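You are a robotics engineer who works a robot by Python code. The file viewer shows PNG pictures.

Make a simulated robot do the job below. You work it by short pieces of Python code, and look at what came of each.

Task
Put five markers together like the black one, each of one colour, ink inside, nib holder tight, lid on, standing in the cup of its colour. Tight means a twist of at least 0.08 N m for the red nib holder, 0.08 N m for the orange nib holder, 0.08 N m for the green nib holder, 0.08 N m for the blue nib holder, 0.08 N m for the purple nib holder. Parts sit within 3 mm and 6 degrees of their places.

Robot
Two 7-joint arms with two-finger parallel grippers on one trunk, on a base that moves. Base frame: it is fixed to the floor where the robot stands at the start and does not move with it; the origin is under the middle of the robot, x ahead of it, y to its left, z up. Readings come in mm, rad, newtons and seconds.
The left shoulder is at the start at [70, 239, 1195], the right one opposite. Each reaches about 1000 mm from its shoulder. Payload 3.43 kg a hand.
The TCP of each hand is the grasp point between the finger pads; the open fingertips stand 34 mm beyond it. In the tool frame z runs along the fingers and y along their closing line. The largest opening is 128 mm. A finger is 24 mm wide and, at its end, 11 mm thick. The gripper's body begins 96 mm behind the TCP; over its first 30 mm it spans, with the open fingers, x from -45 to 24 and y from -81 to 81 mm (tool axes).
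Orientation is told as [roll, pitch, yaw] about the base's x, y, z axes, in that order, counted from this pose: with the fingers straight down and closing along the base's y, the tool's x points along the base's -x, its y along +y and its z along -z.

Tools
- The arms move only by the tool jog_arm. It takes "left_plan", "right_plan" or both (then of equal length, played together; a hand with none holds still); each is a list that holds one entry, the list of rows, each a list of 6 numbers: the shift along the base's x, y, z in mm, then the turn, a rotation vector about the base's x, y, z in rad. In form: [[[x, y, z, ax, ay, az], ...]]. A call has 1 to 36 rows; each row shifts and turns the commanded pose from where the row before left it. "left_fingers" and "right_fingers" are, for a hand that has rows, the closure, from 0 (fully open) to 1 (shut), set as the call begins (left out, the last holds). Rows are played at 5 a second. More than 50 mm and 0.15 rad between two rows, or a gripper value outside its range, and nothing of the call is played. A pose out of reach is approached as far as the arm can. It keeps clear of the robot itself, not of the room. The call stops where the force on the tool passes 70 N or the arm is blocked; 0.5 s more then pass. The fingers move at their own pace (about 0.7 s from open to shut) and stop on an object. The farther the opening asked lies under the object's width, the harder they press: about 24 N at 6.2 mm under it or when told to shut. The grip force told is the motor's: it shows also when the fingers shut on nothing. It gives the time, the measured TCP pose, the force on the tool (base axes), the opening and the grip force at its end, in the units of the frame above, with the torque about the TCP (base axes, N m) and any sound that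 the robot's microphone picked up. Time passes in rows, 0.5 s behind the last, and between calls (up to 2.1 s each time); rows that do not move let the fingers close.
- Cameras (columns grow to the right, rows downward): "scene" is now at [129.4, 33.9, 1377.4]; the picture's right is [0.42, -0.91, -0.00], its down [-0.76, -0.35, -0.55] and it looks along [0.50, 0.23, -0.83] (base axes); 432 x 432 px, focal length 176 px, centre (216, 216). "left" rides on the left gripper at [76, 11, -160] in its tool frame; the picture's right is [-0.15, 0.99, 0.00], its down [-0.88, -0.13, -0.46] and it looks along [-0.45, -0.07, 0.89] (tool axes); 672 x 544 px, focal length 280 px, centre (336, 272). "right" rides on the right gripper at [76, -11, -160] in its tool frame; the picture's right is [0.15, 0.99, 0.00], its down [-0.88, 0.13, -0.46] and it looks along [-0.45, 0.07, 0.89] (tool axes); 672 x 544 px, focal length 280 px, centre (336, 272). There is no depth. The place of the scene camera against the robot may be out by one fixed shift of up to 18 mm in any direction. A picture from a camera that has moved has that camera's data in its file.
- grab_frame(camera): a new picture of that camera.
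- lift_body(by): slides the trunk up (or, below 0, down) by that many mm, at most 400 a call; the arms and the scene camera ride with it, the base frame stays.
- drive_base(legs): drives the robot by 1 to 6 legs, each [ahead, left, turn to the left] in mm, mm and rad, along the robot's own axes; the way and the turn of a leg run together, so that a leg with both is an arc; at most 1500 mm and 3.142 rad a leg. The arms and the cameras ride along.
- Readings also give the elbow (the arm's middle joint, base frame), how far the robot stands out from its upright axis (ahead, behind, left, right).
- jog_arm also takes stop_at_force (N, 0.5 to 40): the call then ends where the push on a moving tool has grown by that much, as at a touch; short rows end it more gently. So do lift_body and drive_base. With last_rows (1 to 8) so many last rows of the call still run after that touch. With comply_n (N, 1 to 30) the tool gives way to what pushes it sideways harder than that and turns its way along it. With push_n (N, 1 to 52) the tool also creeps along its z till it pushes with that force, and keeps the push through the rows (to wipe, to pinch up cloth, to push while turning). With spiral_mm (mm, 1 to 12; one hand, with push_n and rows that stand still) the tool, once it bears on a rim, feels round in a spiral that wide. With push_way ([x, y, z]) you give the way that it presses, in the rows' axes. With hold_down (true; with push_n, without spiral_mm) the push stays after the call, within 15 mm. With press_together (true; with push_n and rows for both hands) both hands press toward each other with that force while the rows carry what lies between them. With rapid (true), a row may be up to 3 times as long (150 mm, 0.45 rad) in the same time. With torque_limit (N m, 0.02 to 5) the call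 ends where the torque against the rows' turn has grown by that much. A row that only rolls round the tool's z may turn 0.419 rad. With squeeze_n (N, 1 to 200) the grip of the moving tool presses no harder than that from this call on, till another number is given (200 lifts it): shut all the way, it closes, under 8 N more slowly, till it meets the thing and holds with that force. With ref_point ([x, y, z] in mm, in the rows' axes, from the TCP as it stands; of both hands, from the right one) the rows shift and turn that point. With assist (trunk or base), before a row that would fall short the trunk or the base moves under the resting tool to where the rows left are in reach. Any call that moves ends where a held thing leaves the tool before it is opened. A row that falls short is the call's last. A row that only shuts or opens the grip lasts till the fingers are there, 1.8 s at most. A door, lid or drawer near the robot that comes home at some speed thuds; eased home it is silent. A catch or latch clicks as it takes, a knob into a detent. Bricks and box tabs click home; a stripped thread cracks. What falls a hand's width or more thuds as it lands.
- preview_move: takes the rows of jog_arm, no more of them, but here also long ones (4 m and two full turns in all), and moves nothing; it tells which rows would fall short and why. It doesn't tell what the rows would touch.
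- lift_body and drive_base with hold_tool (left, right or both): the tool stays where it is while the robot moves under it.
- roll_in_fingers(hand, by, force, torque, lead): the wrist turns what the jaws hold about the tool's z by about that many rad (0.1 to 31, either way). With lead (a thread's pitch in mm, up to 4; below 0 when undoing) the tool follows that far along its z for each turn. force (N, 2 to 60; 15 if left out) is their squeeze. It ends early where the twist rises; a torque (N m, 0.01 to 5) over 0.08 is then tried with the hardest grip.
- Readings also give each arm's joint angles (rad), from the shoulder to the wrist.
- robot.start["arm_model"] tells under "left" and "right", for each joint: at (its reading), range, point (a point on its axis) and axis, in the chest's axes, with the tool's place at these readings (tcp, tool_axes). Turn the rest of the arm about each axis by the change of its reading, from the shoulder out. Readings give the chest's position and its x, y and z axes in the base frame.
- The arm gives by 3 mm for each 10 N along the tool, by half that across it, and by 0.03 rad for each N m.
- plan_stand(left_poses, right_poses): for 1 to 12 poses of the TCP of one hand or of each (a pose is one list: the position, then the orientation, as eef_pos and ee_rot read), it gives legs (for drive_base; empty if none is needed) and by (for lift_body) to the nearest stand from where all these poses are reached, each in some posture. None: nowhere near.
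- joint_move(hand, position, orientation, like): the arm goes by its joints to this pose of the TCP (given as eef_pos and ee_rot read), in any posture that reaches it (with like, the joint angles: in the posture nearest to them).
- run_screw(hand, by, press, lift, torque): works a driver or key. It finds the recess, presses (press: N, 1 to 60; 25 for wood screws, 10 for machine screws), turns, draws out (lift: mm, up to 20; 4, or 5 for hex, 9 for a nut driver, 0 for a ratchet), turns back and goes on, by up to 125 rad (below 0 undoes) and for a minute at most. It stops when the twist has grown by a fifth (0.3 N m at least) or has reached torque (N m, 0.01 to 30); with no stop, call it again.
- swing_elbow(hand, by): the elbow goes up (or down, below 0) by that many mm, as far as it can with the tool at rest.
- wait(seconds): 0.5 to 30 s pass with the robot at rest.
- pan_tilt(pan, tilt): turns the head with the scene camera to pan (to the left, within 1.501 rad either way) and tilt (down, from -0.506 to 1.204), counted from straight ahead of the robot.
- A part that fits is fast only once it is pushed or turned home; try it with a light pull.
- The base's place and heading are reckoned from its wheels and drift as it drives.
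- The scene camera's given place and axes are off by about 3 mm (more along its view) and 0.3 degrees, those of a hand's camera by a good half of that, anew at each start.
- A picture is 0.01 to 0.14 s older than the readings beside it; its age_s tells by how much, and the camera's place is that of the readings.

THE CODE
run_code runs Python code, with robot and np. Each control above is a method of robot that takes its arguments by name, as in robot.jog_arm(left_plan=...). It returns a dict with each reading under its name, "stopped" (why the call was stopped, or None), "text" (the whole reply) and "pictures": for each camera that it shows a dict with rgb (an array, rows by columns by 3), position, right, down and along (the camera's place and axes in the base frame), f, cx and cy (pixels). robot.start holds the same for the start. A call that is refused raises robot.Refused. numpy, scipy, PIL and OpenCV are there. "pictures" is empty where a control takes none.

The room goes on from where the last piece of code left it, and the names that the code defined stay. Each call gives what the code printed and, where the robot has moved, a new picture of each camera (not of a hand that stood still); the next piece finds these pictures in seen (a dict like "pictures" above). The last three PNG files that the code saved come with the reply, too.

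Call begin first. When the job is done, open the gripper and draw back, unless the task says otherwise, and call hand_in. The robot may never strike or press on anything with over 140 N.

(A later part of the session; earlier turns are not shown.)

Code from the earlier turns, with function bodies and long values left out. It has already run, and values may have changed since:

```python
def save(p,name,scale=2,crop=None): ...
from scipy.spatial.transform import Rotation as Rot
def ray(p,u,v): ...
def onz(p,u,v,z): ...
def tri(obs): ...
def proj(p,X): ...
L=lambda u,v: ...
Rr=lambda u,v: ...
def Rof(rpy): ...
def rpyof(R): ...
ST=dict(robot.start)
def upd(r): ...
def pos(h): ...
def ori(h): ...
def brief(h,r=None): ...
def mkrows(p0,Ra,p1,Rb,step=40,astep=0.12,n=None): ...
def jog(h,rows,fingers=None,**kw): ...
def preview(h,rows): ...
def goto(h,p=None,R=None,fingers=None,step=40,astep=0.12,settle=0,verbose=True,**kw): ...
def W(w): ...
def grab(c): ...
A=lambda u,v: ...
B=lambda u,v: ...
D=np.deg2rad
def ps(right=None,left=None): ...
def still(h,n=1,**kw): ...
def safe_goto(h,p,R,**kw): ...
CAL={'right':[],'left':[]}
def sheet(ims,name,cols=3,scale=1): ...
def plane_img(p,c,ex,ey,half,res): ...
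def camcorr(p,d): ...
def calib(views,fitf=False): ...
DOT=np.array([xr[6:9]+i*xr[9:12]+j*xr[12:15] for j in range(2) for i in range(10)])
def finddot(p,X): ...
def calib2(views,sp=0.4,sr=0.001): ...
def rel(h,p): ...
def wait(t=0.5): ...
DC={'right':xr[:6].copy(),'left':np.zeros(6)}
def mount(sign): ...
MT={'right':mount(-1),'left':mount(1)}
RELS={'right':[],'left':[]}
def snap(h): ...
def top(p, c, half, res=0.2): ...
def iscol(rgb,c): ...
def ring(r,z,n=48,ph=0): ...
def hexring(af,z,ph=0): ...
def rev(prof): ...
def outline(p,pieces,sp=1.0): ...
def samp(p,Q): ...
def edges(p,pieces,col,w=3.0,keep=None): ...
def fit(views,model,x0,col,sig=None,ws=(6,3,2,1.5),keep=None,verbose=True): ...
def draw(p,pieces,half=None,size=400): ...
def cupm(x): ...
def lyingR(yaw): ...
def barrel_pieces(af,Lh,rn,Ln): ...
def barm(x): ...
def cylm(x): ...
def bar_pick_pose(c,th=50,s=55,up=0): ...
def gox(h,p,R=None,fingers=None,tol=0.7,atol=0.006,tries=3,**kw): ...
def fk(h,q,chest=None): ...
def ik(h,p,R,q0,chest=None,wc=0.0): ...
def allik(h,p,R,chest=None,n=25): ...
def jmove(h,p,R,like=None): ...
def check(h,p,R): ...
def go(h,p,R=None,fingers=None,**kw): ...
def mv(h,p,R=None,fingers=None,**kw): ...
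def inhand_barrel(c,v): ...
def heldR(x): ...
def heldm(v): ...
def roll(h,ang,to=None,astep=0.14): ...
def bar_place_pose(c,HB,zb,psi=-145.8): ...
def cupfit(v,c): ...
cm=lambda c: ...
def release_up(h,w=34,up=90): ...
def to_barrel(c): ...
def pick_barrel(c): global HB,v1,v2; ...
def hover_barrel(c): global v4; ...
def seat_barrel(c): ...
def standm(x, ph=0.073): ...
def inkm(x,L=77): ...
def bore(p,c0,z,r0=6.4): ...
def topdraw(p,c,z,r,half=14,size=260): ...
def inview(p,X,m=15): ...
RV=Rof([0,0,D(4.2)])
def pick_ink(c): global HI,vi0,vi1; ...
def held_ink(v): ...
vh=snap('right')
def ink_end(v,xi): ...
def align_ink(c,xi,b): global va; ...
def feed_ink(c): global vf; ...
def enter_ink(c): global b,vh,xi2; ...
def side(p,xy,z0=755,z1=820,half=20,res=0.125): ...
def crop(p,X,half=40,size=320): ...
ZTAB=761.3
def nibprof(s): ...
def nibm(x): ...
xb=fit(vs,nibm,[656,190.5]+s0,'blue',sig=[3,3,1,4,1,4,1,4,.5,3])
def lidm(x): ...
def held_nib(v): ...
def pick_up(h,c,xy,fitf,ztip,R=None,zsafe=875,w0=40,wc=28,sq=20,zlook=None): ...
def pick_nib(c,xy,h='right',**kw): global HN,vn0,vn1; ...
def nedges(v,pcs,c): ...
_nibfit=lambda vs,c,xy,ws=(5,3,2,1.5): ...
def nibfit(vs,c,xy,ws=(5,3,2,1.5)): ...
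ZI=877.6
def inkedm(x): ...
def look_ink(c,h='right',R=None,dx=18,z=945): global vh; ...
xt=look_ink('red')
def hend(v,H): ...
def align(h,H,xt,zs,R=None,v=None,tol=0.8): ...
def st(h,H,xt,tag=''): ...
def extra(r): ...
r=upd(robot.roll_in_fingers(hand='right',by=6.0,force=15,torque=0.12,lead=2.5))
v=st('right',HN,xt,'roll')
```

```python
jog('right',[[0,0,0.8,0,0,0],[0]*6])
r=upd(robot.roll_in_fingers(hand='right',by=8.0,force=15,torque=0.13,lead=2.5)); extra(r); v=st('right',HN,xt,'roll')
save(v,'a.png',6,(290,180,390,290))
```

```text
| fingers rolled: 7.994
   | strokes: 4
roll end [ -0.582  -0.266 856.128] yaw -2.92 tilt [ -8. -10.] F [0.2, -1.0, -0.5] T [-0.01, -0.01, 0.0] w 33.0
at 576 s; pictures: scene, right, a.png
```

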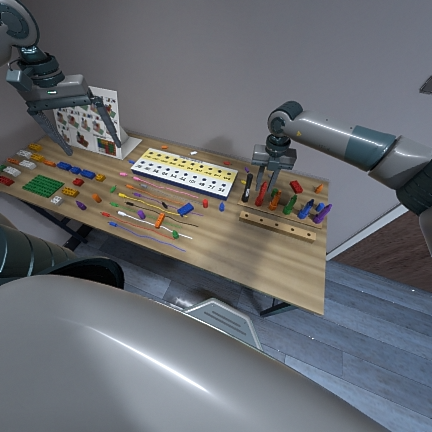

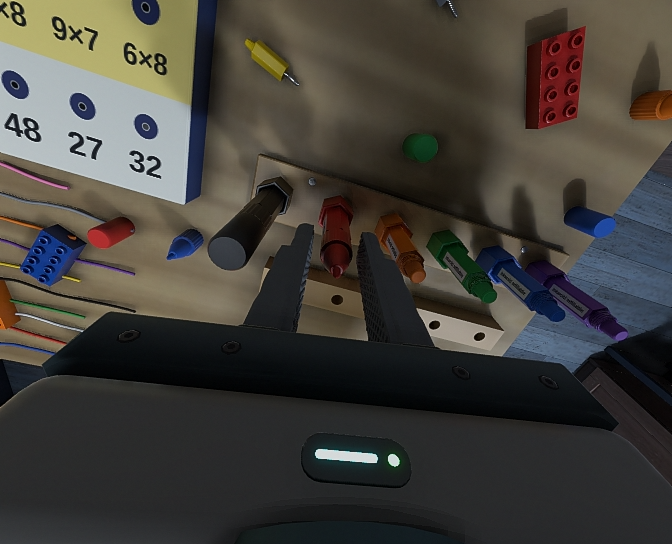

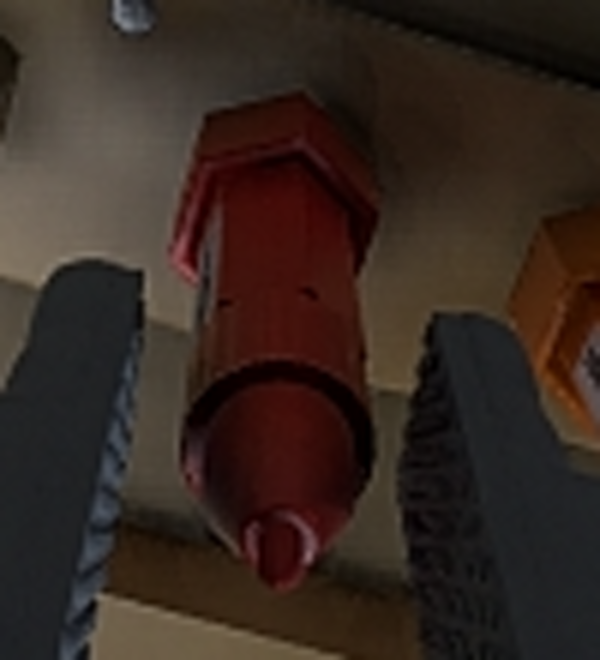

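```python
Ro=Rof([0,D(-62),D(-12)])
camp=np.array([440,190,895.]); po=camp-Ro@MT['left'][1]; print(po,po+34*Ro[:,2])
print(ST['left_joint angles'])
for o in allik('left',po,Ro): print(o[0],round(o[1],2),o[2].round())
Ro2=Rof([0,D(75),D(150)])
camp=np.array([490,240,930.]); po2=camp-Ro2@MT['left'][1]; print(po2,po2+34*Ro2[:,2])
for o in allik('left',po2,Ro2): print(o[0],round(o[1],2),o[2].round())
```

```text
[610.984 142.001 887.295] [640.349 135.76  871.333]
[1.686, 1.588, -1.349, 2.021, -1.424, 1.871, -1.988]
[612.502 182.437 814.766] [640.943 166.016 805.966]
[ 0.69   1.055 -1.659  2.253  2.283  0.823  1.776] 0.26 [ 338.  598. 1008.]
[-0.291  0.008  0.172  2.253  0.898 -0.925  2.351] 0.26 [ 95. 250. 776.]
[-0.303  0.096  0.104  2.253 -2.275  0.84  -0.7  ] 0.26 [ 91. 286. 779.]
[ 0.212  1.    -1.053  2.253 -0.673 -0.606 -1.706] 0.26 [257. 586. 949.]
at 576 s; pictures: none, as the robot has not moved
```

```python
def spin(h,ang,step=0.4,**kw):
    "turn about the vertical; positive = clockwise from above"
    n=int(np.ceil(abs(ang)/step)); z=ori(h)[:,2]
    return jog(h,[np.r_[0,0,0,z*ang/n]]*n,**kw)
jog('right',[[0,0,1.5,0,0,0],[0]*6])
spin('right',-3.0,0.14); print(ST['right_joint angles'])
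v=snap('right')
a=Rot.from_matrix(RV@v['R'].T).as_rotvec(); e=np.r_[xt+[-0.5,-0.7],858.5]-hend(v,HN); print(a,e)
jog('right',[np.r_[e/2,a/2]]*2+[[0]*6]); v=st('right',HN,xt,'back')
still('right',5,fingers=1.0,squeeze_n=18); v=st('right',HN,xt,'grip')
for i in range(5):
    r=jog('right',[[0,0,0,0,0,-0.1]]*9,push_n=4,torque_limit=0.12); v=st('right',HN,xt,'turn')
    if r['stopped']: break
save(v,'a.png',6,(290,180,390,290))
```

```text
[1.497, 0.11, -1.627, 1.381, -1.623, 1.506, -1.957]
[ 0.01  -0.016 -0.012] [ 0.434 -0.146 -0.46 ]
back end [  0.042  -0.825 859.383] yaw 0.07 tilt [ 2. -2.] F [0.2, -0.6, -0.3] T [-0.01, 0.01, 0.0] w 33.0 
grip end [  0.558  -1.164 859.529] yaw 0.07 tilt [ 8. -2.] F [-0.2, 0.2, -0.4] T [-0.02, 0.0, 0.02] w 20.9 
turn end [ -0.162  -1.266 858.662] yaw -0.82 tilt [ 3. -2.] F [-1.5, -0.4, 3.9] T [-0.12, 0.05, 0.03] w 20.9 
turn end [ -0.484  -1.967 856.873] yaw -1.72 tilt [-4. -9.] F [-1.6, 0.0, 1.8] T [-0.02, 0.01, 0.14] w 20.9 
turn end [ -1.999  -1.777 855.98 ] yaw -2.62 tilt [-10.  -4.] F [-1.6, 0.7, 3.9] T [0.06, 0.05, 0.17] w 21.3 
turn end [ -0.535  -1.721 854.874] yaw 2.75 tilt [-9.  3.] F [-0.4, -1.0, 2.8] T [0.02, -0.04, 0.08] w 20.8 
turn end [ -0.019  -0.349 854.139] yaw 2.62 tilt [-11.  -1.] F [0.0, -0.2, 0.9] T [-0.03, 0.01, -0.02] w 21.1 stopped in row 3 (right hand): the torque grew by the amount asked; the commanded pose is now the measured one
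at 595 s; pictures: scene, right, a.png
```

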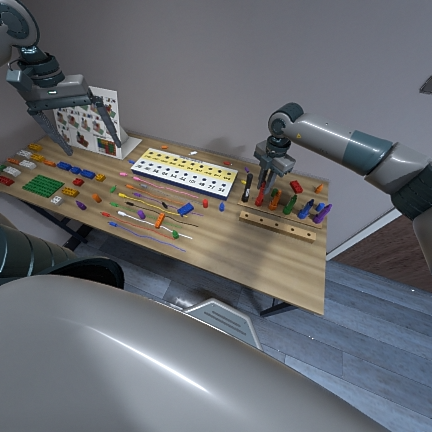

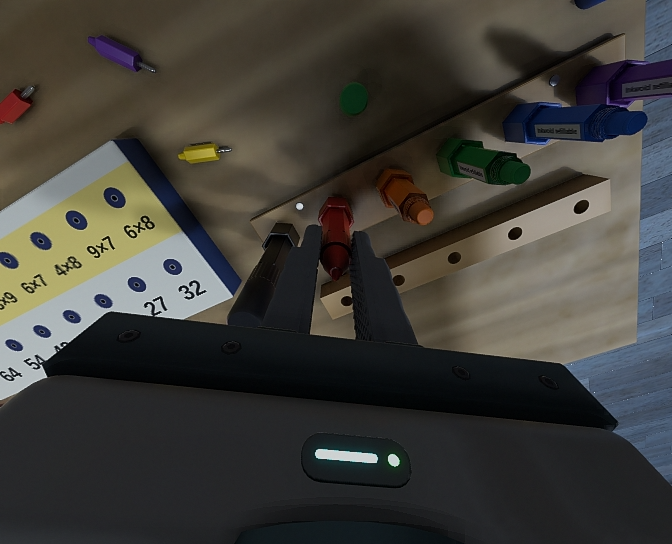

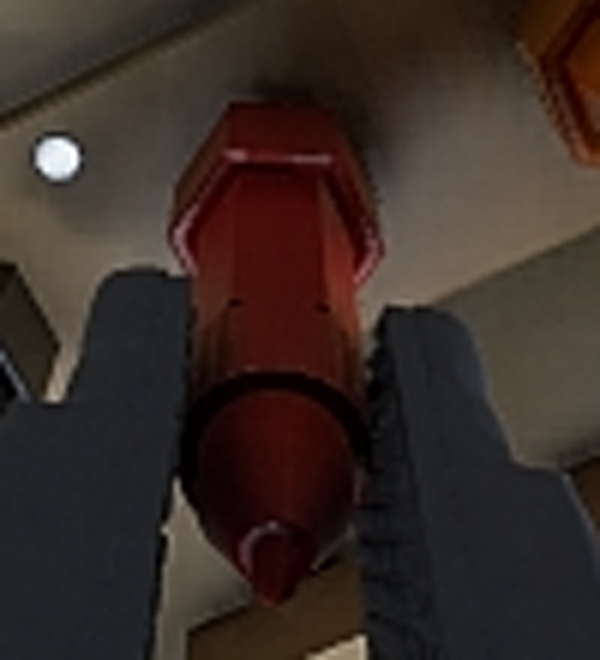

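```python
extra(r)
still('right',4,fingers=W(32))
v=snap('right'); a=Rot.from_matrix(Rof([0,0,ST['right_ee_rot'][2]])@v['R'].T).as_rotvec()
jog('right',[np.r_[0,-0.5,3,a/2]]*2+[[0]*6]); spin('right',-1.5,0.14); v=st('right',HN,xt,'up')
r=wait(1.0); print('zero',ST['right_wrist_torque'])
still('right',6,fingers=1.0,squeeze_n=24); v=st('right',HN,xt,'grip')
for i in range(8):
    r=jog('right',[[0,0,0,0,0,-0.04]]+[[0]*6]*4); extra(r) if 'sound' in r['text'] else None
    print(ST['right_ee_rot'][2],ST['right_wrist_torque'],ST['right_wrist_force'],ST['right_grip_width'],ST['right_gripper_force'])
    if ST['right_wrist_torque'][2]>0.12: break
print(r['text'])
```

```text
| right joints allow a turn about the tool's z of: [1.222, -4.712]
   | stopped in row 3 (right hand): the torque grew by the amount asked; the commanded pose is now the measured one
up end [ -0.536  -3.251 859.597] yaw -2.17 tilt [-1.  3.] F [-0.2, 0.4, 0.2] T [-0.01, -0.02, 0.0] w 32.4 
zero [0.01, 0.03, 0.02]
grip end [  1.022  -1.64  860.775] yaw -2.16 tilt [-3.  1.] F [0.0, -0.7, -0.2] T [-0.06, -0.02, -0.02] w 20.9 
-2.199 [-0.07, 0.08, 0.02] [-0.9, -0.6, -0.9] 20.9 23.9
-2.242 [-0.03, 0.01, 0.0] [-1.1, -0.5, -0.2] 20.9 24.3
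-2.277 [0.03, -0.01, 0.09] [-1.3, 1.3, 0.0] 20.9 23.8
-2.321 [0.03, 0.12, 0.1] [-2.2, 1.4, 0.2] 20.8 24.2
-2.357 [0.02, 0.12, 0.17] [-3.3, -0.3, -0.6] 21.1 23.8
t: 608.0
left_eef_pos: [516.9, 558.4, 1070.8]
left_ee_rot: [0.001, 0.002, 0.698]
left_wrist_force: [0.4, -0.1, 0.0]
left_mean force: [0.24, -0.1, 0.31]
left_wrist_torque: [-0.03, 0.02, 0.01]
left_grip_width: 128.1
left_gripper_force: 0.1
left_joint angles: [1.686, 1.588, -1.351, 2.021, -1.424, 1.871, -1.988]
left_elbow: [209.8, 667.3, 1207.6]
right_eef_pos: [745.2, 54.3, 895.9]
right_ee_rot: [-0.007, -0.002, -2.357]
right_wrist_force: [-3.3, -0.3, -0.6]
right_mean force: [-3.65, 1.0, 0.29]
right_wrist_torque: [0.02, 0.12, 0.17]
right_grip_width: 21.1
right_gripper_force: 23.8
right_joint angles: [1.452, 0.124, -1.557, 1.398, -1.681, 1.546, 0.49]
right_elbow: [612.7, -262.0, 1145.2]
right joints allow a turn about the tool's z of: [2.443, -3.491]
trunk travel left (down, up): [-676.0, 264.0]
robot x, y, heading: [116.1, -0.8, -0.005]
stands out: [696.0, 299.0, 741.0, 323.0]
chest position: [122.0, 2.9, 1195.0]
chest axes: [[1.0, -0.0012, -0.0031], [0.0012, 1.0, -0.0024], [0.0031, 0.0023, 1.0]]
head pan, tilt: [0.436, 0.983]
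at 608 s; pictures: scene, right
```

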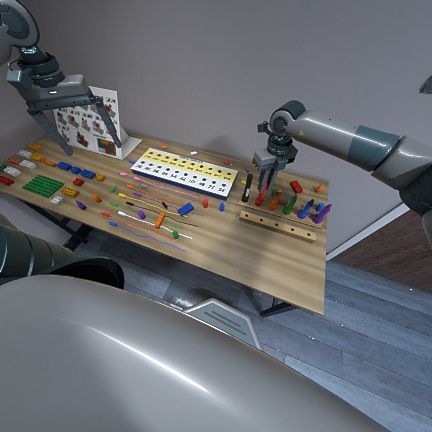

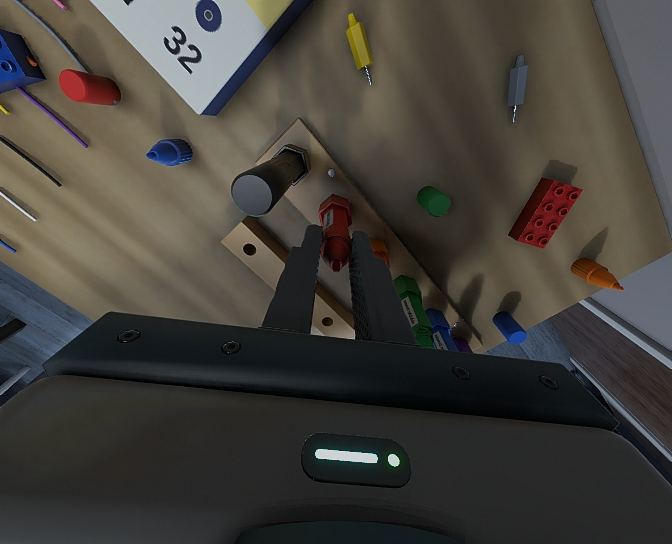

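```python
def meantq(h,n=4):
    T=[]
    for i in range(n): wait(0.5); T.append(ST[h+'_wrist_torque'][2])
    return float(np.mean(T)),T
print(meantq('right'))
still('right',4,fingers=W(34)); print('zero',meantq('right'))
jog('right',[[0,0,10,0,0,0]]*2+[[0,0,30,0,0,0]]*2)
mv('right',[600,0,960],Rof(D([0,0,-86])),0.6,verbose=False)
mv('right',[590,-10,840],Rof(D([0,0,-86])),settle=1)
vs_=snap('right'); save(vs_,'a.png',4,(450,0,672,330))
```

```text
(0.15, [0.13, 0.19, 0.15, 0.13])
zero (-0.005, [-0.02, 0.02, -0.01, -0.01])
right t 617.9 p [589.9 -10.8 839.7] rpy [-0.003  0.001 -1.498] F [-0.2, -0.4, -0.4] T [0.0, 0.0, 0.0] w 50.6 gf 0.1 stop None
at 618 s; pictures: scene, right, a.png
```

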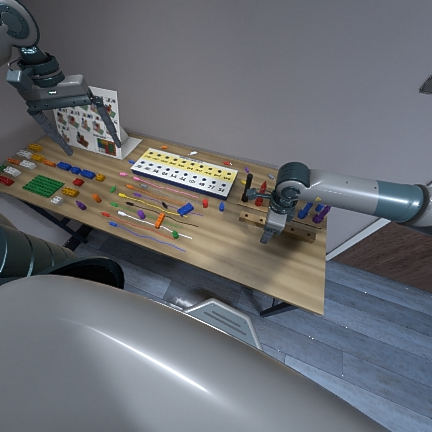

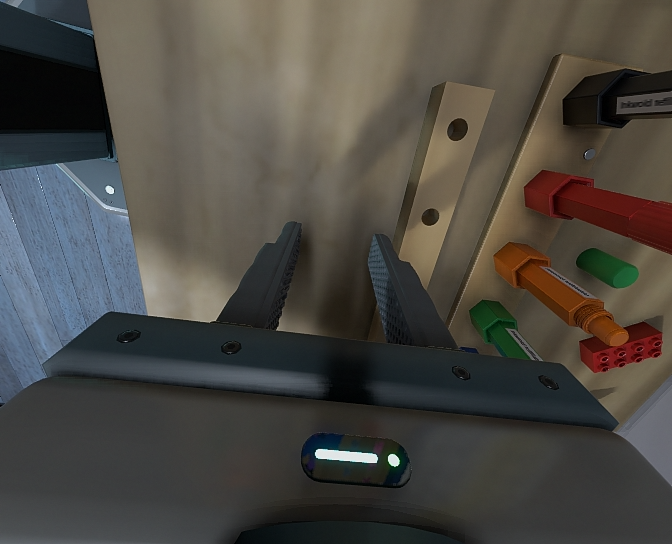

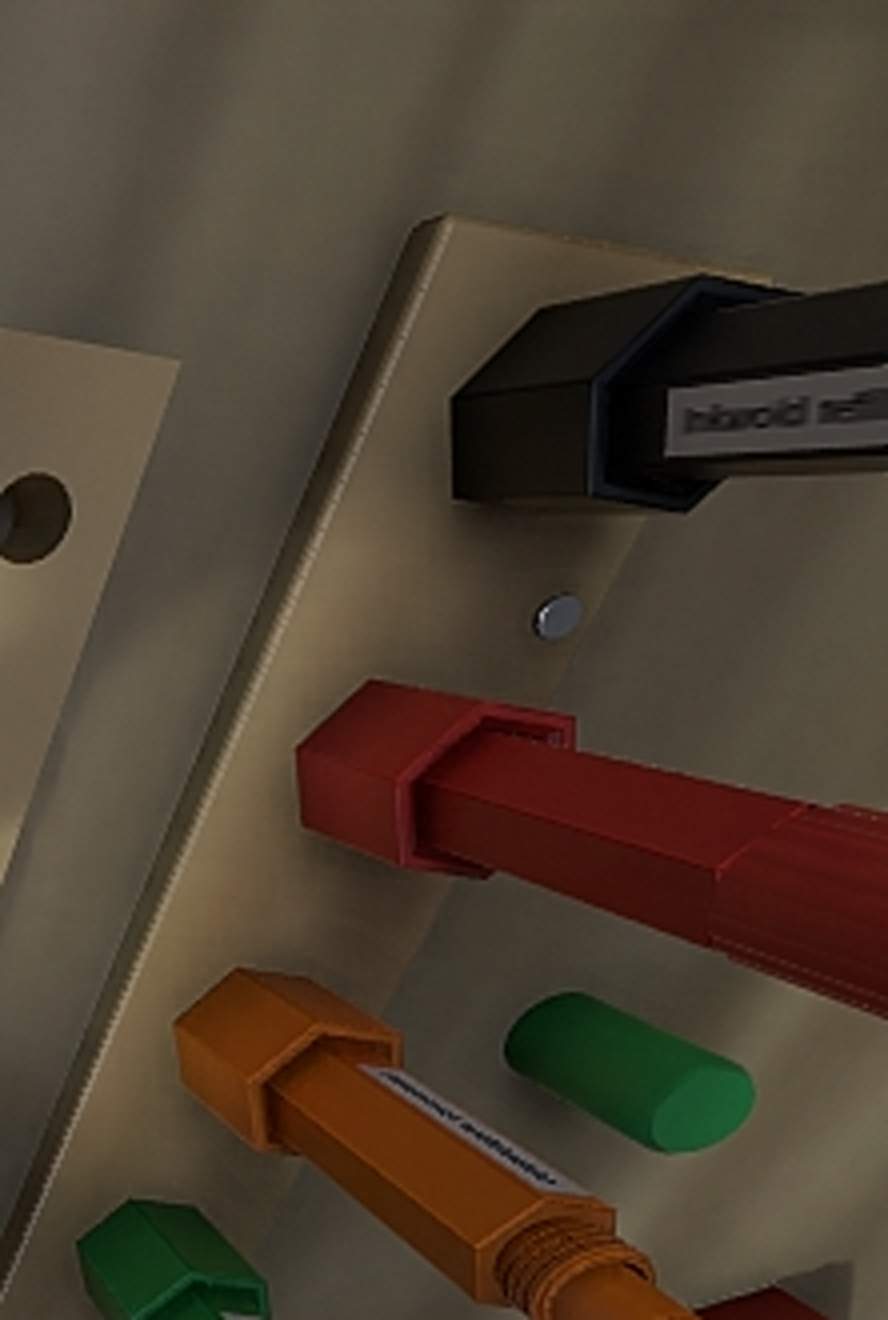

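```python
def pick_nib(c,xy,h='right',**kw):
    global HN,vn0,vn1
    vn0,vn1,x=pick_up(h,c,np.array(xy),nibfit,4.5,**kw)
    assert 20<ST[h+'_grip_width']<22.5
    b=vn0['R'].T@(np.r_[x,ZTAB]-vn0['tcp']); a=vn0['R'].T@[0,0,1]; print('in hand',b,a)
    HN=fit([vn1],held_nib(vn1),[b[0],0,b[2],-a[0],0],c,sig=[1,.5,.4,.01,.005],ws=(3,2,1.5))
    sheet([draw(vn0,held_nib(vn0)(HN),size=400),draw(vn1,held_nib(vn1)(HN),size=400)],'a.png',2)
mv('right',[590,60,900],Rof(D([0,0,-40])),W(40),verbose=False)
mv('right',[620,170,900],RV,verbose=False)
pick_nib('blue',xb[:2])
mv('right',[640,150,985],RV,verbose=False)
xt=look_ink('blue')
```

```text
at [656.977 190.874 856.811] err [-0.796 -1.752  0.489] aerr [ 4.228 -5.429 -2.14 ] w 39.5 F [0.8, -0.1, 0.2] stop None
blue [657.113 189.947] n [79] med 0.46
moved [0.932 0.826]
off [0.856 1.522]
blue [656.08 190.27] n [86] med 0.31
off [-1.707 -0.542 -8.091]
right t 629.9 p [655.7 189.2 801.8] rpy [-0.004  0.002  0.077] F [0.3, -0.2, 0.9] T [0.0, -0.02, 0.02] w 21.1 gf 19.1 stop None
right t 631.2 p [655.6 188.1 865.3] rpy [-0.004  0.002  0.077] F [-0.2, -0.8, 0.8] T [0.03, 0.01, -0.01] w 21.1 gf 18.9 stop None
in hand [-0.951  1.175 39.754] [ 0.002 -0.003 -1.   ]
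blue [-0.04  -0.078 39.805 -0.012 -0.   ] n [43] med 0.24
  at [ 774.371 -123.298  944.953] err [0.831 0.316 0.047] aerr [2.346 0.605 5.105] w 21.1 F [0.2, -0.3, 0.6] stop None
blue [ 757.99  -123.903] n [67] med 0.11
target [0.74  0.397]
at 635 s; pictures: scene, right, a.png, b.png
```

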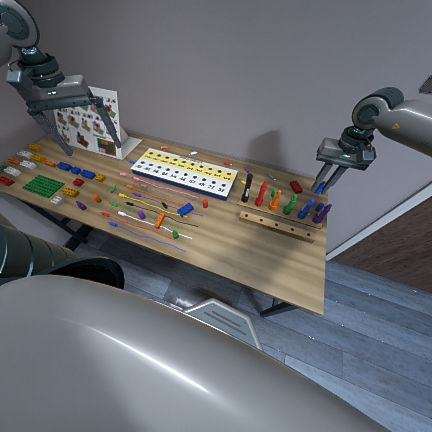

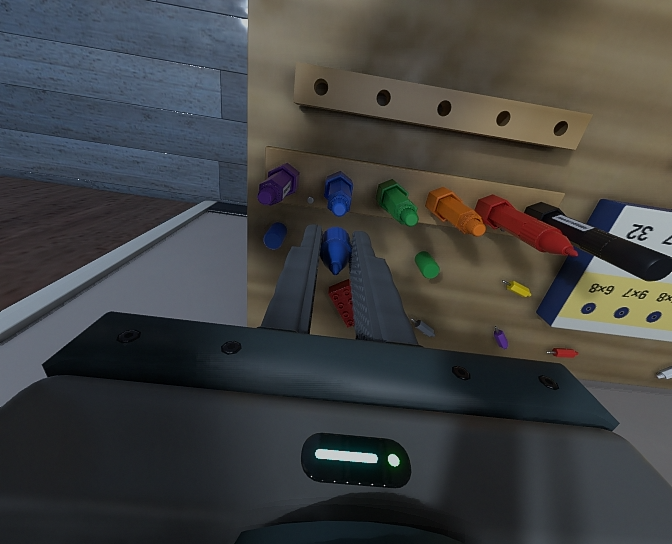

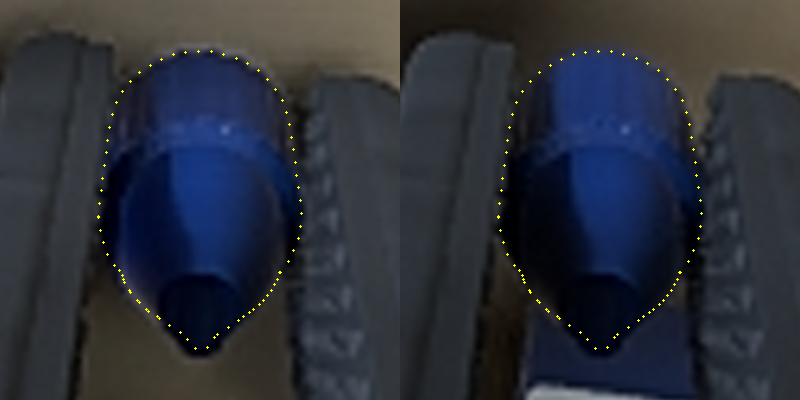

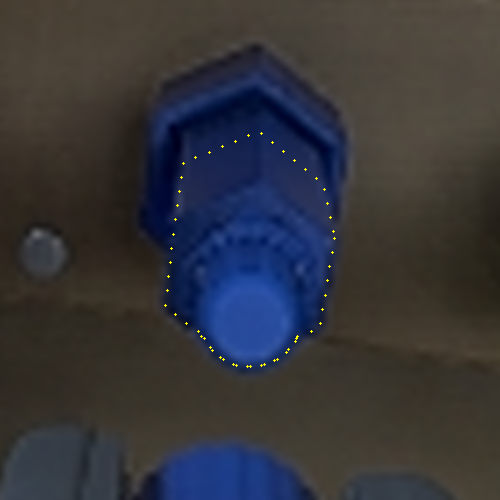

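```python
def extra(r): 
    for l in r['text'].split('\n'):
        if not l.startswith(('t:','left_','right_','trunk','robot x','stands','chest','head','right joints','left joints')): print('   |',l)
def start_nib(c,h='right',R=None):
    v=align(h,HN,xt,[ZI+14,ZI+8,ZI+3],v=vh,R=R)
    v=align(h,HN,xt,[ZI-6],v=v,R=R); assert not ST['stopped']
    r=jog(h,[[0,0,-1,0,0,0]]*14,stop_at_force=3); v=st(h,HN,xt,'touch'); assert hend(v,HN)[2]<869
    r=still(h,5,push_n=5); v=st(h,HN,xt,'push'); extra(r)
    for i in range(4):
        r=jog(h,[[0,0,0,0,0,-0.1]]*10,push_n=5,torque_limit=0.1); v=st(h,HN,xt,'turn'); extra(r)
        if r['stopped']: break
    save(v,'a.png',6,(290,180,390,290))
start_nib('blue')
```

```text
end [ -0.138   1.22  891.32 ] tilt [-3.475  4.852] 
end [ -0.746   0.667 884.656] tilt [ 6.513 -2.009] 
end [  0.632  -0.32  882.083] tilt [1.188 5.736] 
end [  1.041   0.861 870.774] tilt [0.343 3.135] 
touch end [ -0.101   0.877 866.523] yaw 0.07 tilt [1. 5.] F [-0.5, -0.3, 0.0] T [0.0, 0.0, 0.0] w 21.1 stopped in row 7 (right hand): the force on the tool changed by as much as was asked; the commanded pose now lies on the row's line, as far along as the tool got
push end [  0.655   1.289 866.27 ] yaw 0.07 tilt [-0.  5.] F [-1.5, 0.3, 6.4] T [-0.01, 0.06, -0.02] w 21.1 
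turn end [  0.731  -0.88  866.603] yaw -0.92 tilt [-7. -2.] F [-1.4, -0.9, 5.8] T [0.0, 0.06, -0.01] w 21.1 
turn end [ -1.089  -0.156 862.704] yaw -1.92 tilt [-4. -1.] F [-0.9, 0.5, 7.5] T [-0.03, 0.15, 0.05] w 21.1 
turn end [ -1.231   0.445 862.559] yaw -2.93 tilt [ 1. -2.] F [-1.5, -0.4, 4.3] T [-0.07, 0.07, 0.02] w 21.1 
turn end [ -0.671  -0.378 861.098] yaw 2.35 tilt [ 1. -5.] F [-1.2, 0.1, 3.7] T [-0.02, 0.03, 0.02] w 21.1
at 652 s; pictures: scene, right, a.png
```

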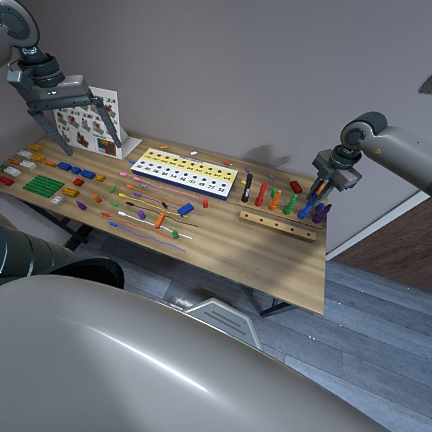

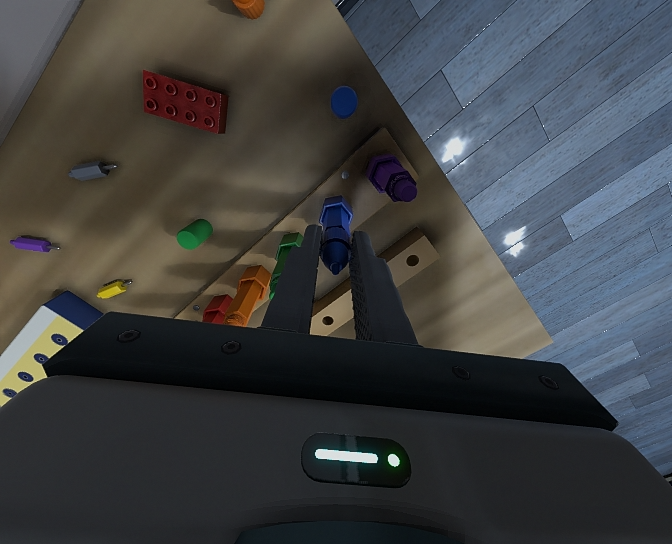

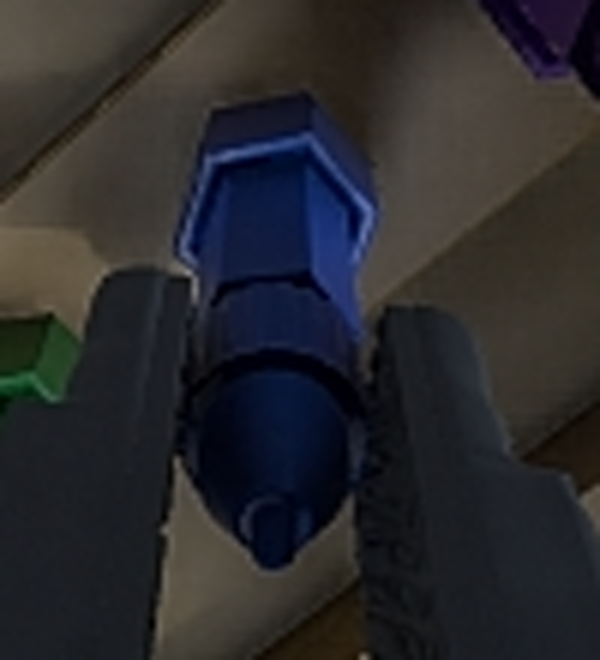

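```python
def roll_nib(h='right',by=20.0):
    r=upd(robot.roll_in_fingers(hand=h,by=by,force=20,torque=0.14,lead=2.1)); extra(r); v=st(h,HN,xt,'roll')
    save(v,'a.png',6,(290,180,390,290)); return r
jog('right',[[0,0,0.8,0,0,0],[0]*6])
r=roll_nib()
```

```text
| fingers rolled: 16.668
   | strokes: 8
   | stopped: the twist at the wrist rose to the torque asked for
roll end [ -0.287  -1.662 858.018] yaw -2.33 tilt [ 5. -3.] F [0.0, 1.5, 0.0] T [-0.02, 0.0, 0.0] w 34.0 the twist at the wrist rose to the torque asked for
at 719 s; pictures: scene, right, a.png
```

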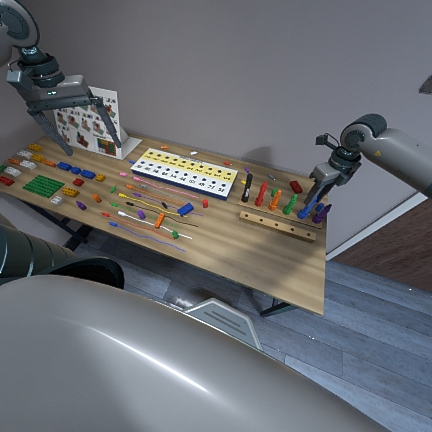

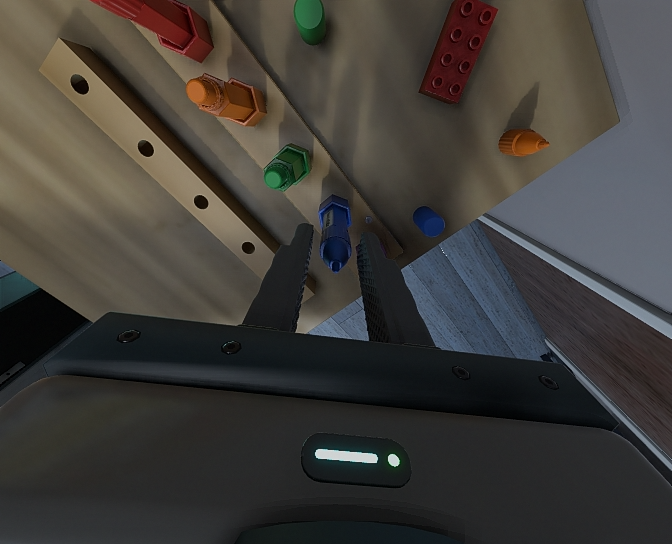

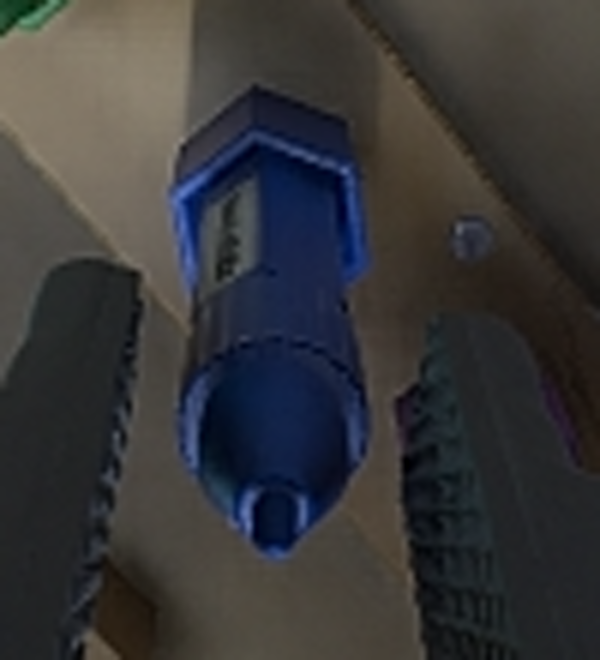

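```python
TQ={'red':0.15}
def verify_tq(c,h='right'):
    z0,_=meantq(h,3)
    still(h,6,fingers=1.0,squeeze_n=24); v=st(h,HN,xt,'grip')
    for i in range(14):
        r=jog(h,[[0,0,0,0,0,-0.03]]+[[0]*6]*2); extra(r)
        t=ST[h+'_wrist_torque'][2]
        print(' ',ST[h+'_ee_rot'][2],t,ST[h+'_wrist_force'],ST[h+'_grip_width'])
        if t>0.11:
            m,T=meantq(h,4); print('held',m,T,'zero',z0)
            if m>0.115: TQ[c]=m; break
    still(h,4,fingers=W(34))
    assert c in TQ
    jog(h,[[0,0,10,0,0,0]]*2+[[0,0,35,0,0,0]]*2); brief(h)
verify_tq('blue')
```

```text
grip end [ -0.956   0.047 857.92 ] yaw -2.33 tilt [10. -1.] F [0.5, -0.5, -0.4] T [-0.05, 0.04, -0.01] w 20.5 
  -2.352 0.13 [0.9, 0.9, 1.6] 20.5
held 0.0875 [0.11, 0.07, 0.08, 0.09] zero -0.013333333333333334
  -2.387 0.12 [0.5, 0.5, 3.9] 20.5
held 0.1275 [0.13, 0.11, 0.13, 0.14] zero -0.013333333333333334
right t 729.8 p [ 758.  -124.7  989.3] rpy [ 0.008  0.007 -2.394] F [0.2, -0.7, 0.7] T [-0.01, -0.03, 0.03] w 34.3 gf 0.1 stop None
at 730 s; pictures: scene, right
```

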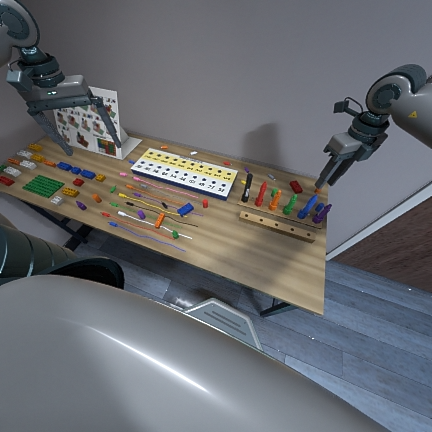

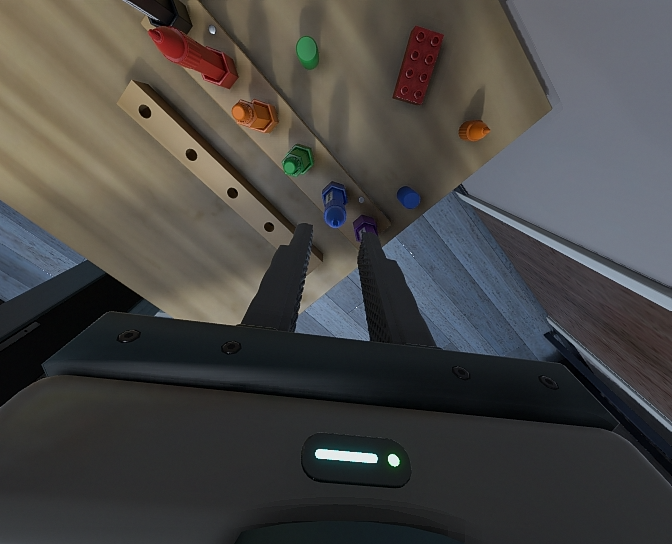

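```python
mv('left',[450,690,1050],Rof([0,0,D(60)]),verbose=False)
def pick_nib(c,xy,h='right',ztip=4.5,**kw):
    global HN,vn0,vn1
    vn0,vn1,x=pick_up(h,c,np.array(xy),nibfit,ztip,**kw)
    assert 20<ST[h+'_grip_width']<22.5
    b=vn0['R'].T@(np.r_[x,ZTAB]-vn0['tcp']); a=vn0['R'].T@[0,0,1]; print('in hand',b,a)
    HN=fit([vn1],held_nib(vn1),[b[0],0,b[2],-a[0],0],c,sig=[1,.5,.4,.01,.005],ws=(3,2,1.5))
    sheet([draw(vn0,held_nib(vn0)(HN),size=400),draw(vn1,held_nib(vn1)(HN),size=400)],'a.png',2)
mv('right',[620,0,990],Rof(D([0,0,-60])),W(40),verbose=False)
mv('right',[480,270,930],RV,verbose=False); print(ST['right_joint angles'])
pick_nib('green',[463.3,299.2],ztip=6)
mv('right',[560,200,985],RV,verbose=False)
xt=look_ink('green')
```

```text
[1.45, -0.363, -1.552, 1.597, -1.682, 1.637, -1.265]
Traceback (most recent call last):
  File "code65", line 5, in pick_nib
    vn0,vn1,x=pick_up(h,c,np.array(xy),nibfit,ztip,**kw)
              ~~~~~~~^^^^^^^^^^^^^^^^^^^^^^^^^^^^^^^^^^^
  File "code48", line 13, in pick_up
    mv(h,[*xy,max(zsafe,zl+15)],R,W(w0),verbose=False)
    ~~^^^^^^^^^^^^^^^^^^^^^^^^^^^^^^^^^^^^^^^^^^^^^^^^
  File "code20", line 10, in mv
    check(h,p,R); return goto(h,p,R,fingers,**kw)
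    ~~~~~^^^^^^^
  File "code20", line 4, in check
    if 'every row' not in t: raise RuntimeError(t)
                             ^^^^^^^^^^^^^^^^^^^^^
RuntimeError: right hand would fall short: row 2 (row 2: joint 2 at its end (1 is at the shoulder); short by 26.0 mm and 0.0 rad; no clear posture reaches the last pose from here; it does with the base 71.0 mm ahead and 71.0 to the left; it does with the tool turned by [0.175, 0.192, 0.0] rad about the base axes; with assist the robot looks for a place from which the rows are in reach)
at 737 s; pictures: scene, right, left
```

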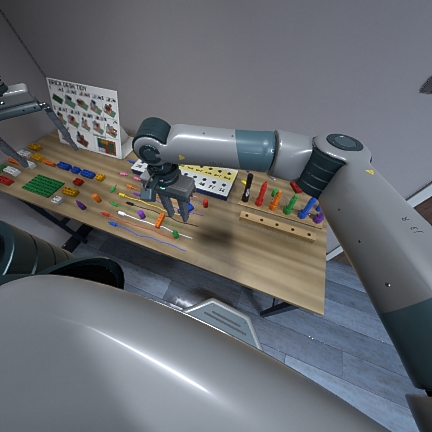

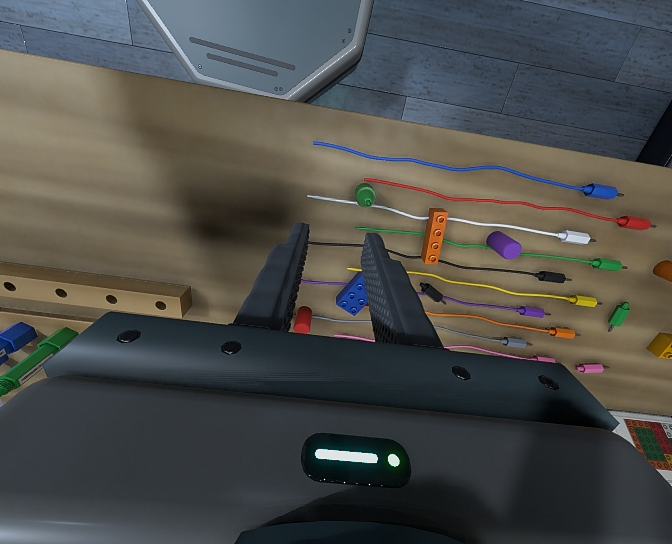

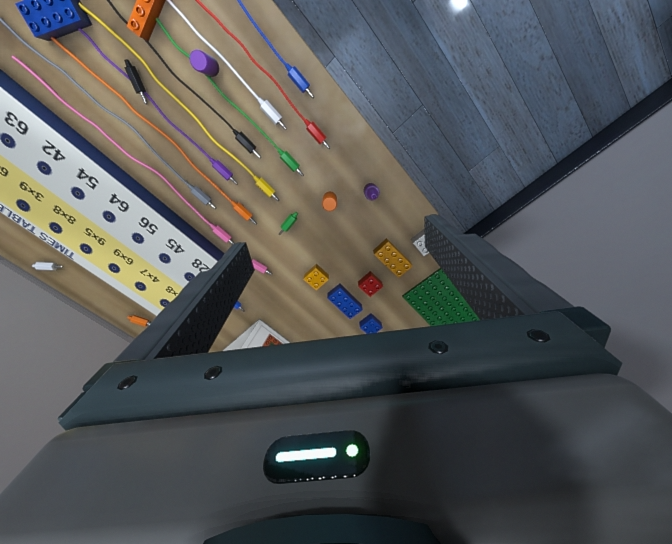

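```python
mv('right',[560,0,1000],RV,verbose=False); mv('right',[600,-400,1050],RV,verbose=False)
DOT=DOT+[-0.15,-2,0]
CAL['left']=[]
mv('left',[600,480,1000],Rof(D([0,0,60])),verbose=False)
for p,rpy in [([740,400,910],[0,0,0]),([750,380,960],[0,0,45]),([760,400,900],[0,0,90]),([750,380,960],[0,0,135]),([760,400,900],[0,0,180]),([740,380,960],[0,0,225]),([760,380,900],[0,0,270]),([740,380,940],[0,25,180]),([740,380,940],[0,25,130]),([720,380,940],[0,-20,60]),([720,380,940],[0,-20,10])]:
    try:
        mv('left',p,Rof(D(rpy)),0.0,settle=2,verbose=False); wait(); CAL['left'].append(grab('left')); RELS['left'].append(rel('left',CAL['left'][-1])); print(rpy,ST['left_joint angles'])
    except RuntimeError as e: print('skip',rpy,str(e)[:120])
xl_=calib2(CAL['left'])
print(np.mean([r[0] for r in RELS['left']],0),np.mean([r[1] for r in RELS['left']],0)-MT['left'][0])
print(np.mean([r[0] for r in RELS['right']],0),np.std([r[0] for r in RELS['right']],0),(np.mean([r[1] for r in RELS['right']],0)-MT['right'][0])*1000)
```

```text
[0, 0, 0] [1.431, 0.981, -1.487, 1.639, -1.655, 1.546, -2.478]
[0, 0, 45] [1.485, 0.944, -1.429, 1.632, -1.614, 1.641, -1.679]
[0, 0, 90] [1.403, 0.944, -1.466, 1.559, -1.672, 1.539, -0.958]
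[0, 0, 135] [1.468, 0.942, -1.401, 1.635, -1.632, 1.658, -0.098]
[0, 0, 180] [1.386, 0.942, -1.429, 1.564, -1.682, 1.559, 0.621]
[0, 0, 225] [1.436, 0.962, -1.365, 1.674, -1.644, 1.667, 1.48]
[0, 0, 270] [1.34, 0.916, -1.375, 1.585, -1.71, 1.578, 2.234]
[0, 25, 180] [1.396, 1.14, -1.475, 2.014, -2.016, 1.274, 0.929]
[0, 25, 130] [1.365, 1.18, -1.419, 1.785, -1.518, 1.127, -0.309]
[0, -20, 60] [1.58, 0.953, -1.676, 1.923, -1.913, 1.628, -1.11]
[0, -20, 10] [1.581, 1.126, -1.684, 2.023, -1.927, 1.309, -2.014]
167 17.836780293559116
rms 0.04322020146158221 d [-0.117  0.099  0.963] [-0.541 -0.698  3.803] sd [0.191 0.328 0.884] [0.463 0.751 1.267] board [758.54  224.9   795.364   0.071  47.084  76.152]
[[-0.876  0.181 -0.355 -0.277 -1.436  0.747]
 [-0.09   0.341  0.026 -0.6   -0.837  1.258]
 [ 0.31  -0.537  0.133  1.012  1.319 -1.561]
 [-0.324  0.952 -0.429 -0.814 -0.909  0.723]
 [ 0.359 -0.407  0.417  0.602  1.076 -0.265]
 [-0.049 -0.635  0.108  0.847  0.767 -0.966]
 [-0.129 -0.208  0.331 -0.739 -0.146  0.1  ]
 [-0.11  -0.285 -0.305  0.134 -1.618  0.522]
 [ 0.437  0.391  0.062 -0.933  0.698  0.731]
 [ 0.136  0.176 -0.486  0.528  0.571 -0.105]
 [ 0.326  0.037  0.567  0.18   0.439 -0.762]]
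[  75.876   11.486 -160.057] [[ 0.002 -0.    -0.001]
 [ 0.     0.002  0.001]
 [-0.001 -0.    -0.   ]]
[  76.229  -11.046 -160.113] [0.996 0.963 0.823] [[-0.871  0.376 -1.015]
 [ 0.129 -0.815 -0.3  ]
 [ 0.048 -0.951 -0.494]]
at 775 s; pictures: scene, right, left
```

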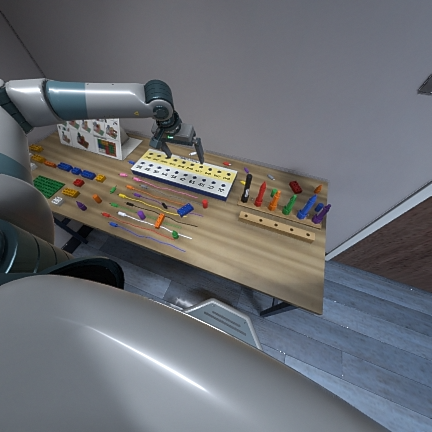

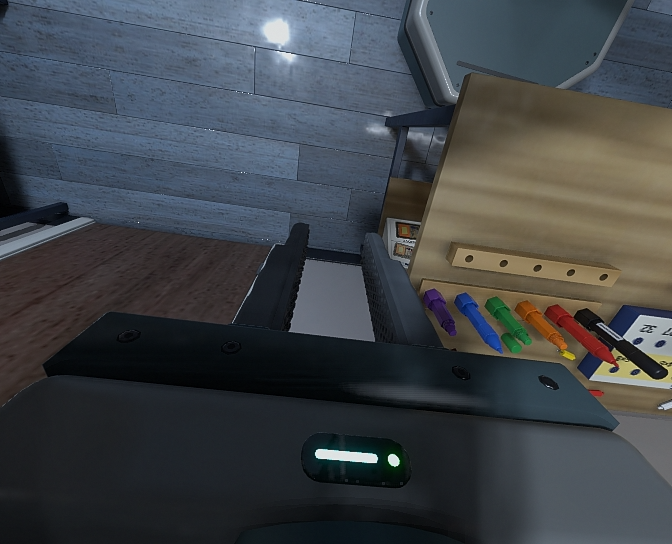

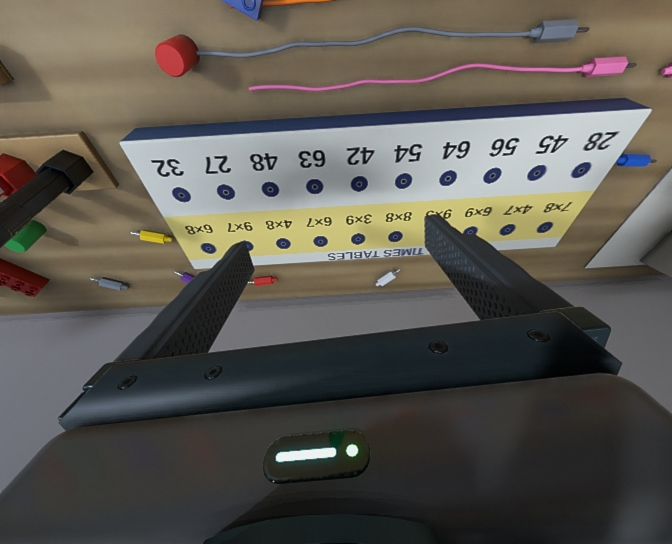

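```python
DC['left']=xl_[:6].copy()
MT['left']=(MT['left'][0],np.array([76.1,11.3,-160.1]))
RL=Rof([0,0,D(184.2)])
mv('left',[600,380,960],Rof(D([0,0,100])),W(40),verbose=False)
mv('left',[480,310,930],RL,verbose=False); print(ST['left_joint angles'])
pick_nib('green',[463.3,299.2],h='left',ztip=6,R=RL)
mv('left',[560,200,990],RL,verbose=False)
xt=look_ink('green',h='left',R=RL); print(ST['left_joint angles'],ST['left_elbow'])
```

```text
Traceback (most recent call last):
  File "code67", line 6, in <module>
    mv('left',[480,310,930],RL,verbose=False); print(ST['left_joint angles'])
    ~~^^^^^^^^^^^^^^^^^^^^^^^^^^^^^^^^^^^^^^^
  File "code20", line 10, in mv
    check(h,p,R); return goto(h,p,R,fingers,**kw)
    ~~~~~^^^^^^^
  File "code20", line 4, in check
    if 'every row' not in t: raise RuntimeError(t)
                             ^^^^^^^^^^^^^^^^^^^^^
RuntimeError: left hand would fall short: row 11 (row 11: joint 4 at its end (1 is at the shoulder); short by 9.0 mm and 0.07 rad; the last pose is in reach with the trunk moved by 50.0 mm; with assist the robot looks for a place from which the rows are in reach)
at 778 s; pictures: scene, left
```

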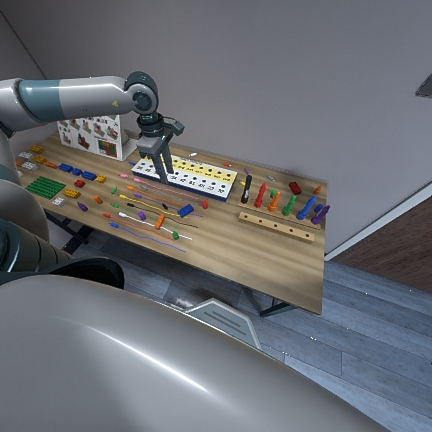

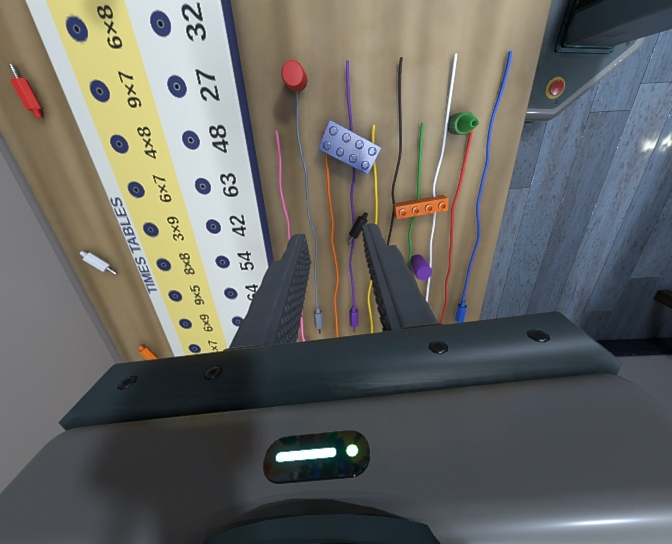

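```python
upd(robot.lift_body(by=90))
mv('left',[560,330,930],RL,verbose=False); mv('left',[490,305,880],RL,verbose=False); print(ST['left_joint angles'])
pick_nib('green',[463.3,299.2],h='left',ztip=6,R=RL)
mv('left',[560,250,900],RL,verbose=False); mv('left',[620,180,990],RL,verbose=False)
xt=look_ink('green',h='left',R=RL); print(ST['left_joint angles'],ST['left_elbow'])
```

```text
[1.147, 1.136, -1.71, 2.386, -2.087, 1.356, 1.395]
  at [463.14  299.422 857.226] err [ 0.16  -0.222  0.074] aerr [-2.02  -3.113  0.307] w 40.1 F [-0.4, 0.3, 0.5] stop None
green [463.537 298.385] n [68] med 0.48
moved [ 0.237 -0.815]
off [-0.772  1.112]
green [463.155 297.21 ] n [35] med 0.46
off [-0.823 -0.776 -7.861]
left t 792.1 p [467.2 299.5 801.2] rpy [ 0.004 -0.001 -3.069] F [-0.6, -0.8, 0.0] T [-0.01, 0.01, 0.0] w 20.9 gf 17.7 stop None
left t 793.4 p [464.6 300.2 866.7] rpy [ 0.004 -0.001 -3.069] F [-1.0, -0.3, 0.3] T [0.02, -0.03, -0.02] w 20.9 gf 17.9 stop None
in hand [-2.367  0.794 39.92 ] [-0.002  0.005 -1.   ]
green [-1.43  -0.322 39.92   0.004 -0.   ] n [14] med 0.08
  at [735.764 -66.007 944.68 ] err [-0.766  0.189  0.32 ] aerr [ 1.561 -2.194  0.507] w 20.9 F [0.6, 0.0, 0.1] stop None
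green [752.585 -63.709] n [57] med 0.31
target [-0.365  0.791]
[1.388, 0.106, -1.585, 1.396, -1.747, 1.503, 1.37] [609.8, 250.9, 1209.1]
at 801 s; pictures: scene, right, left, a.png, b.png
```

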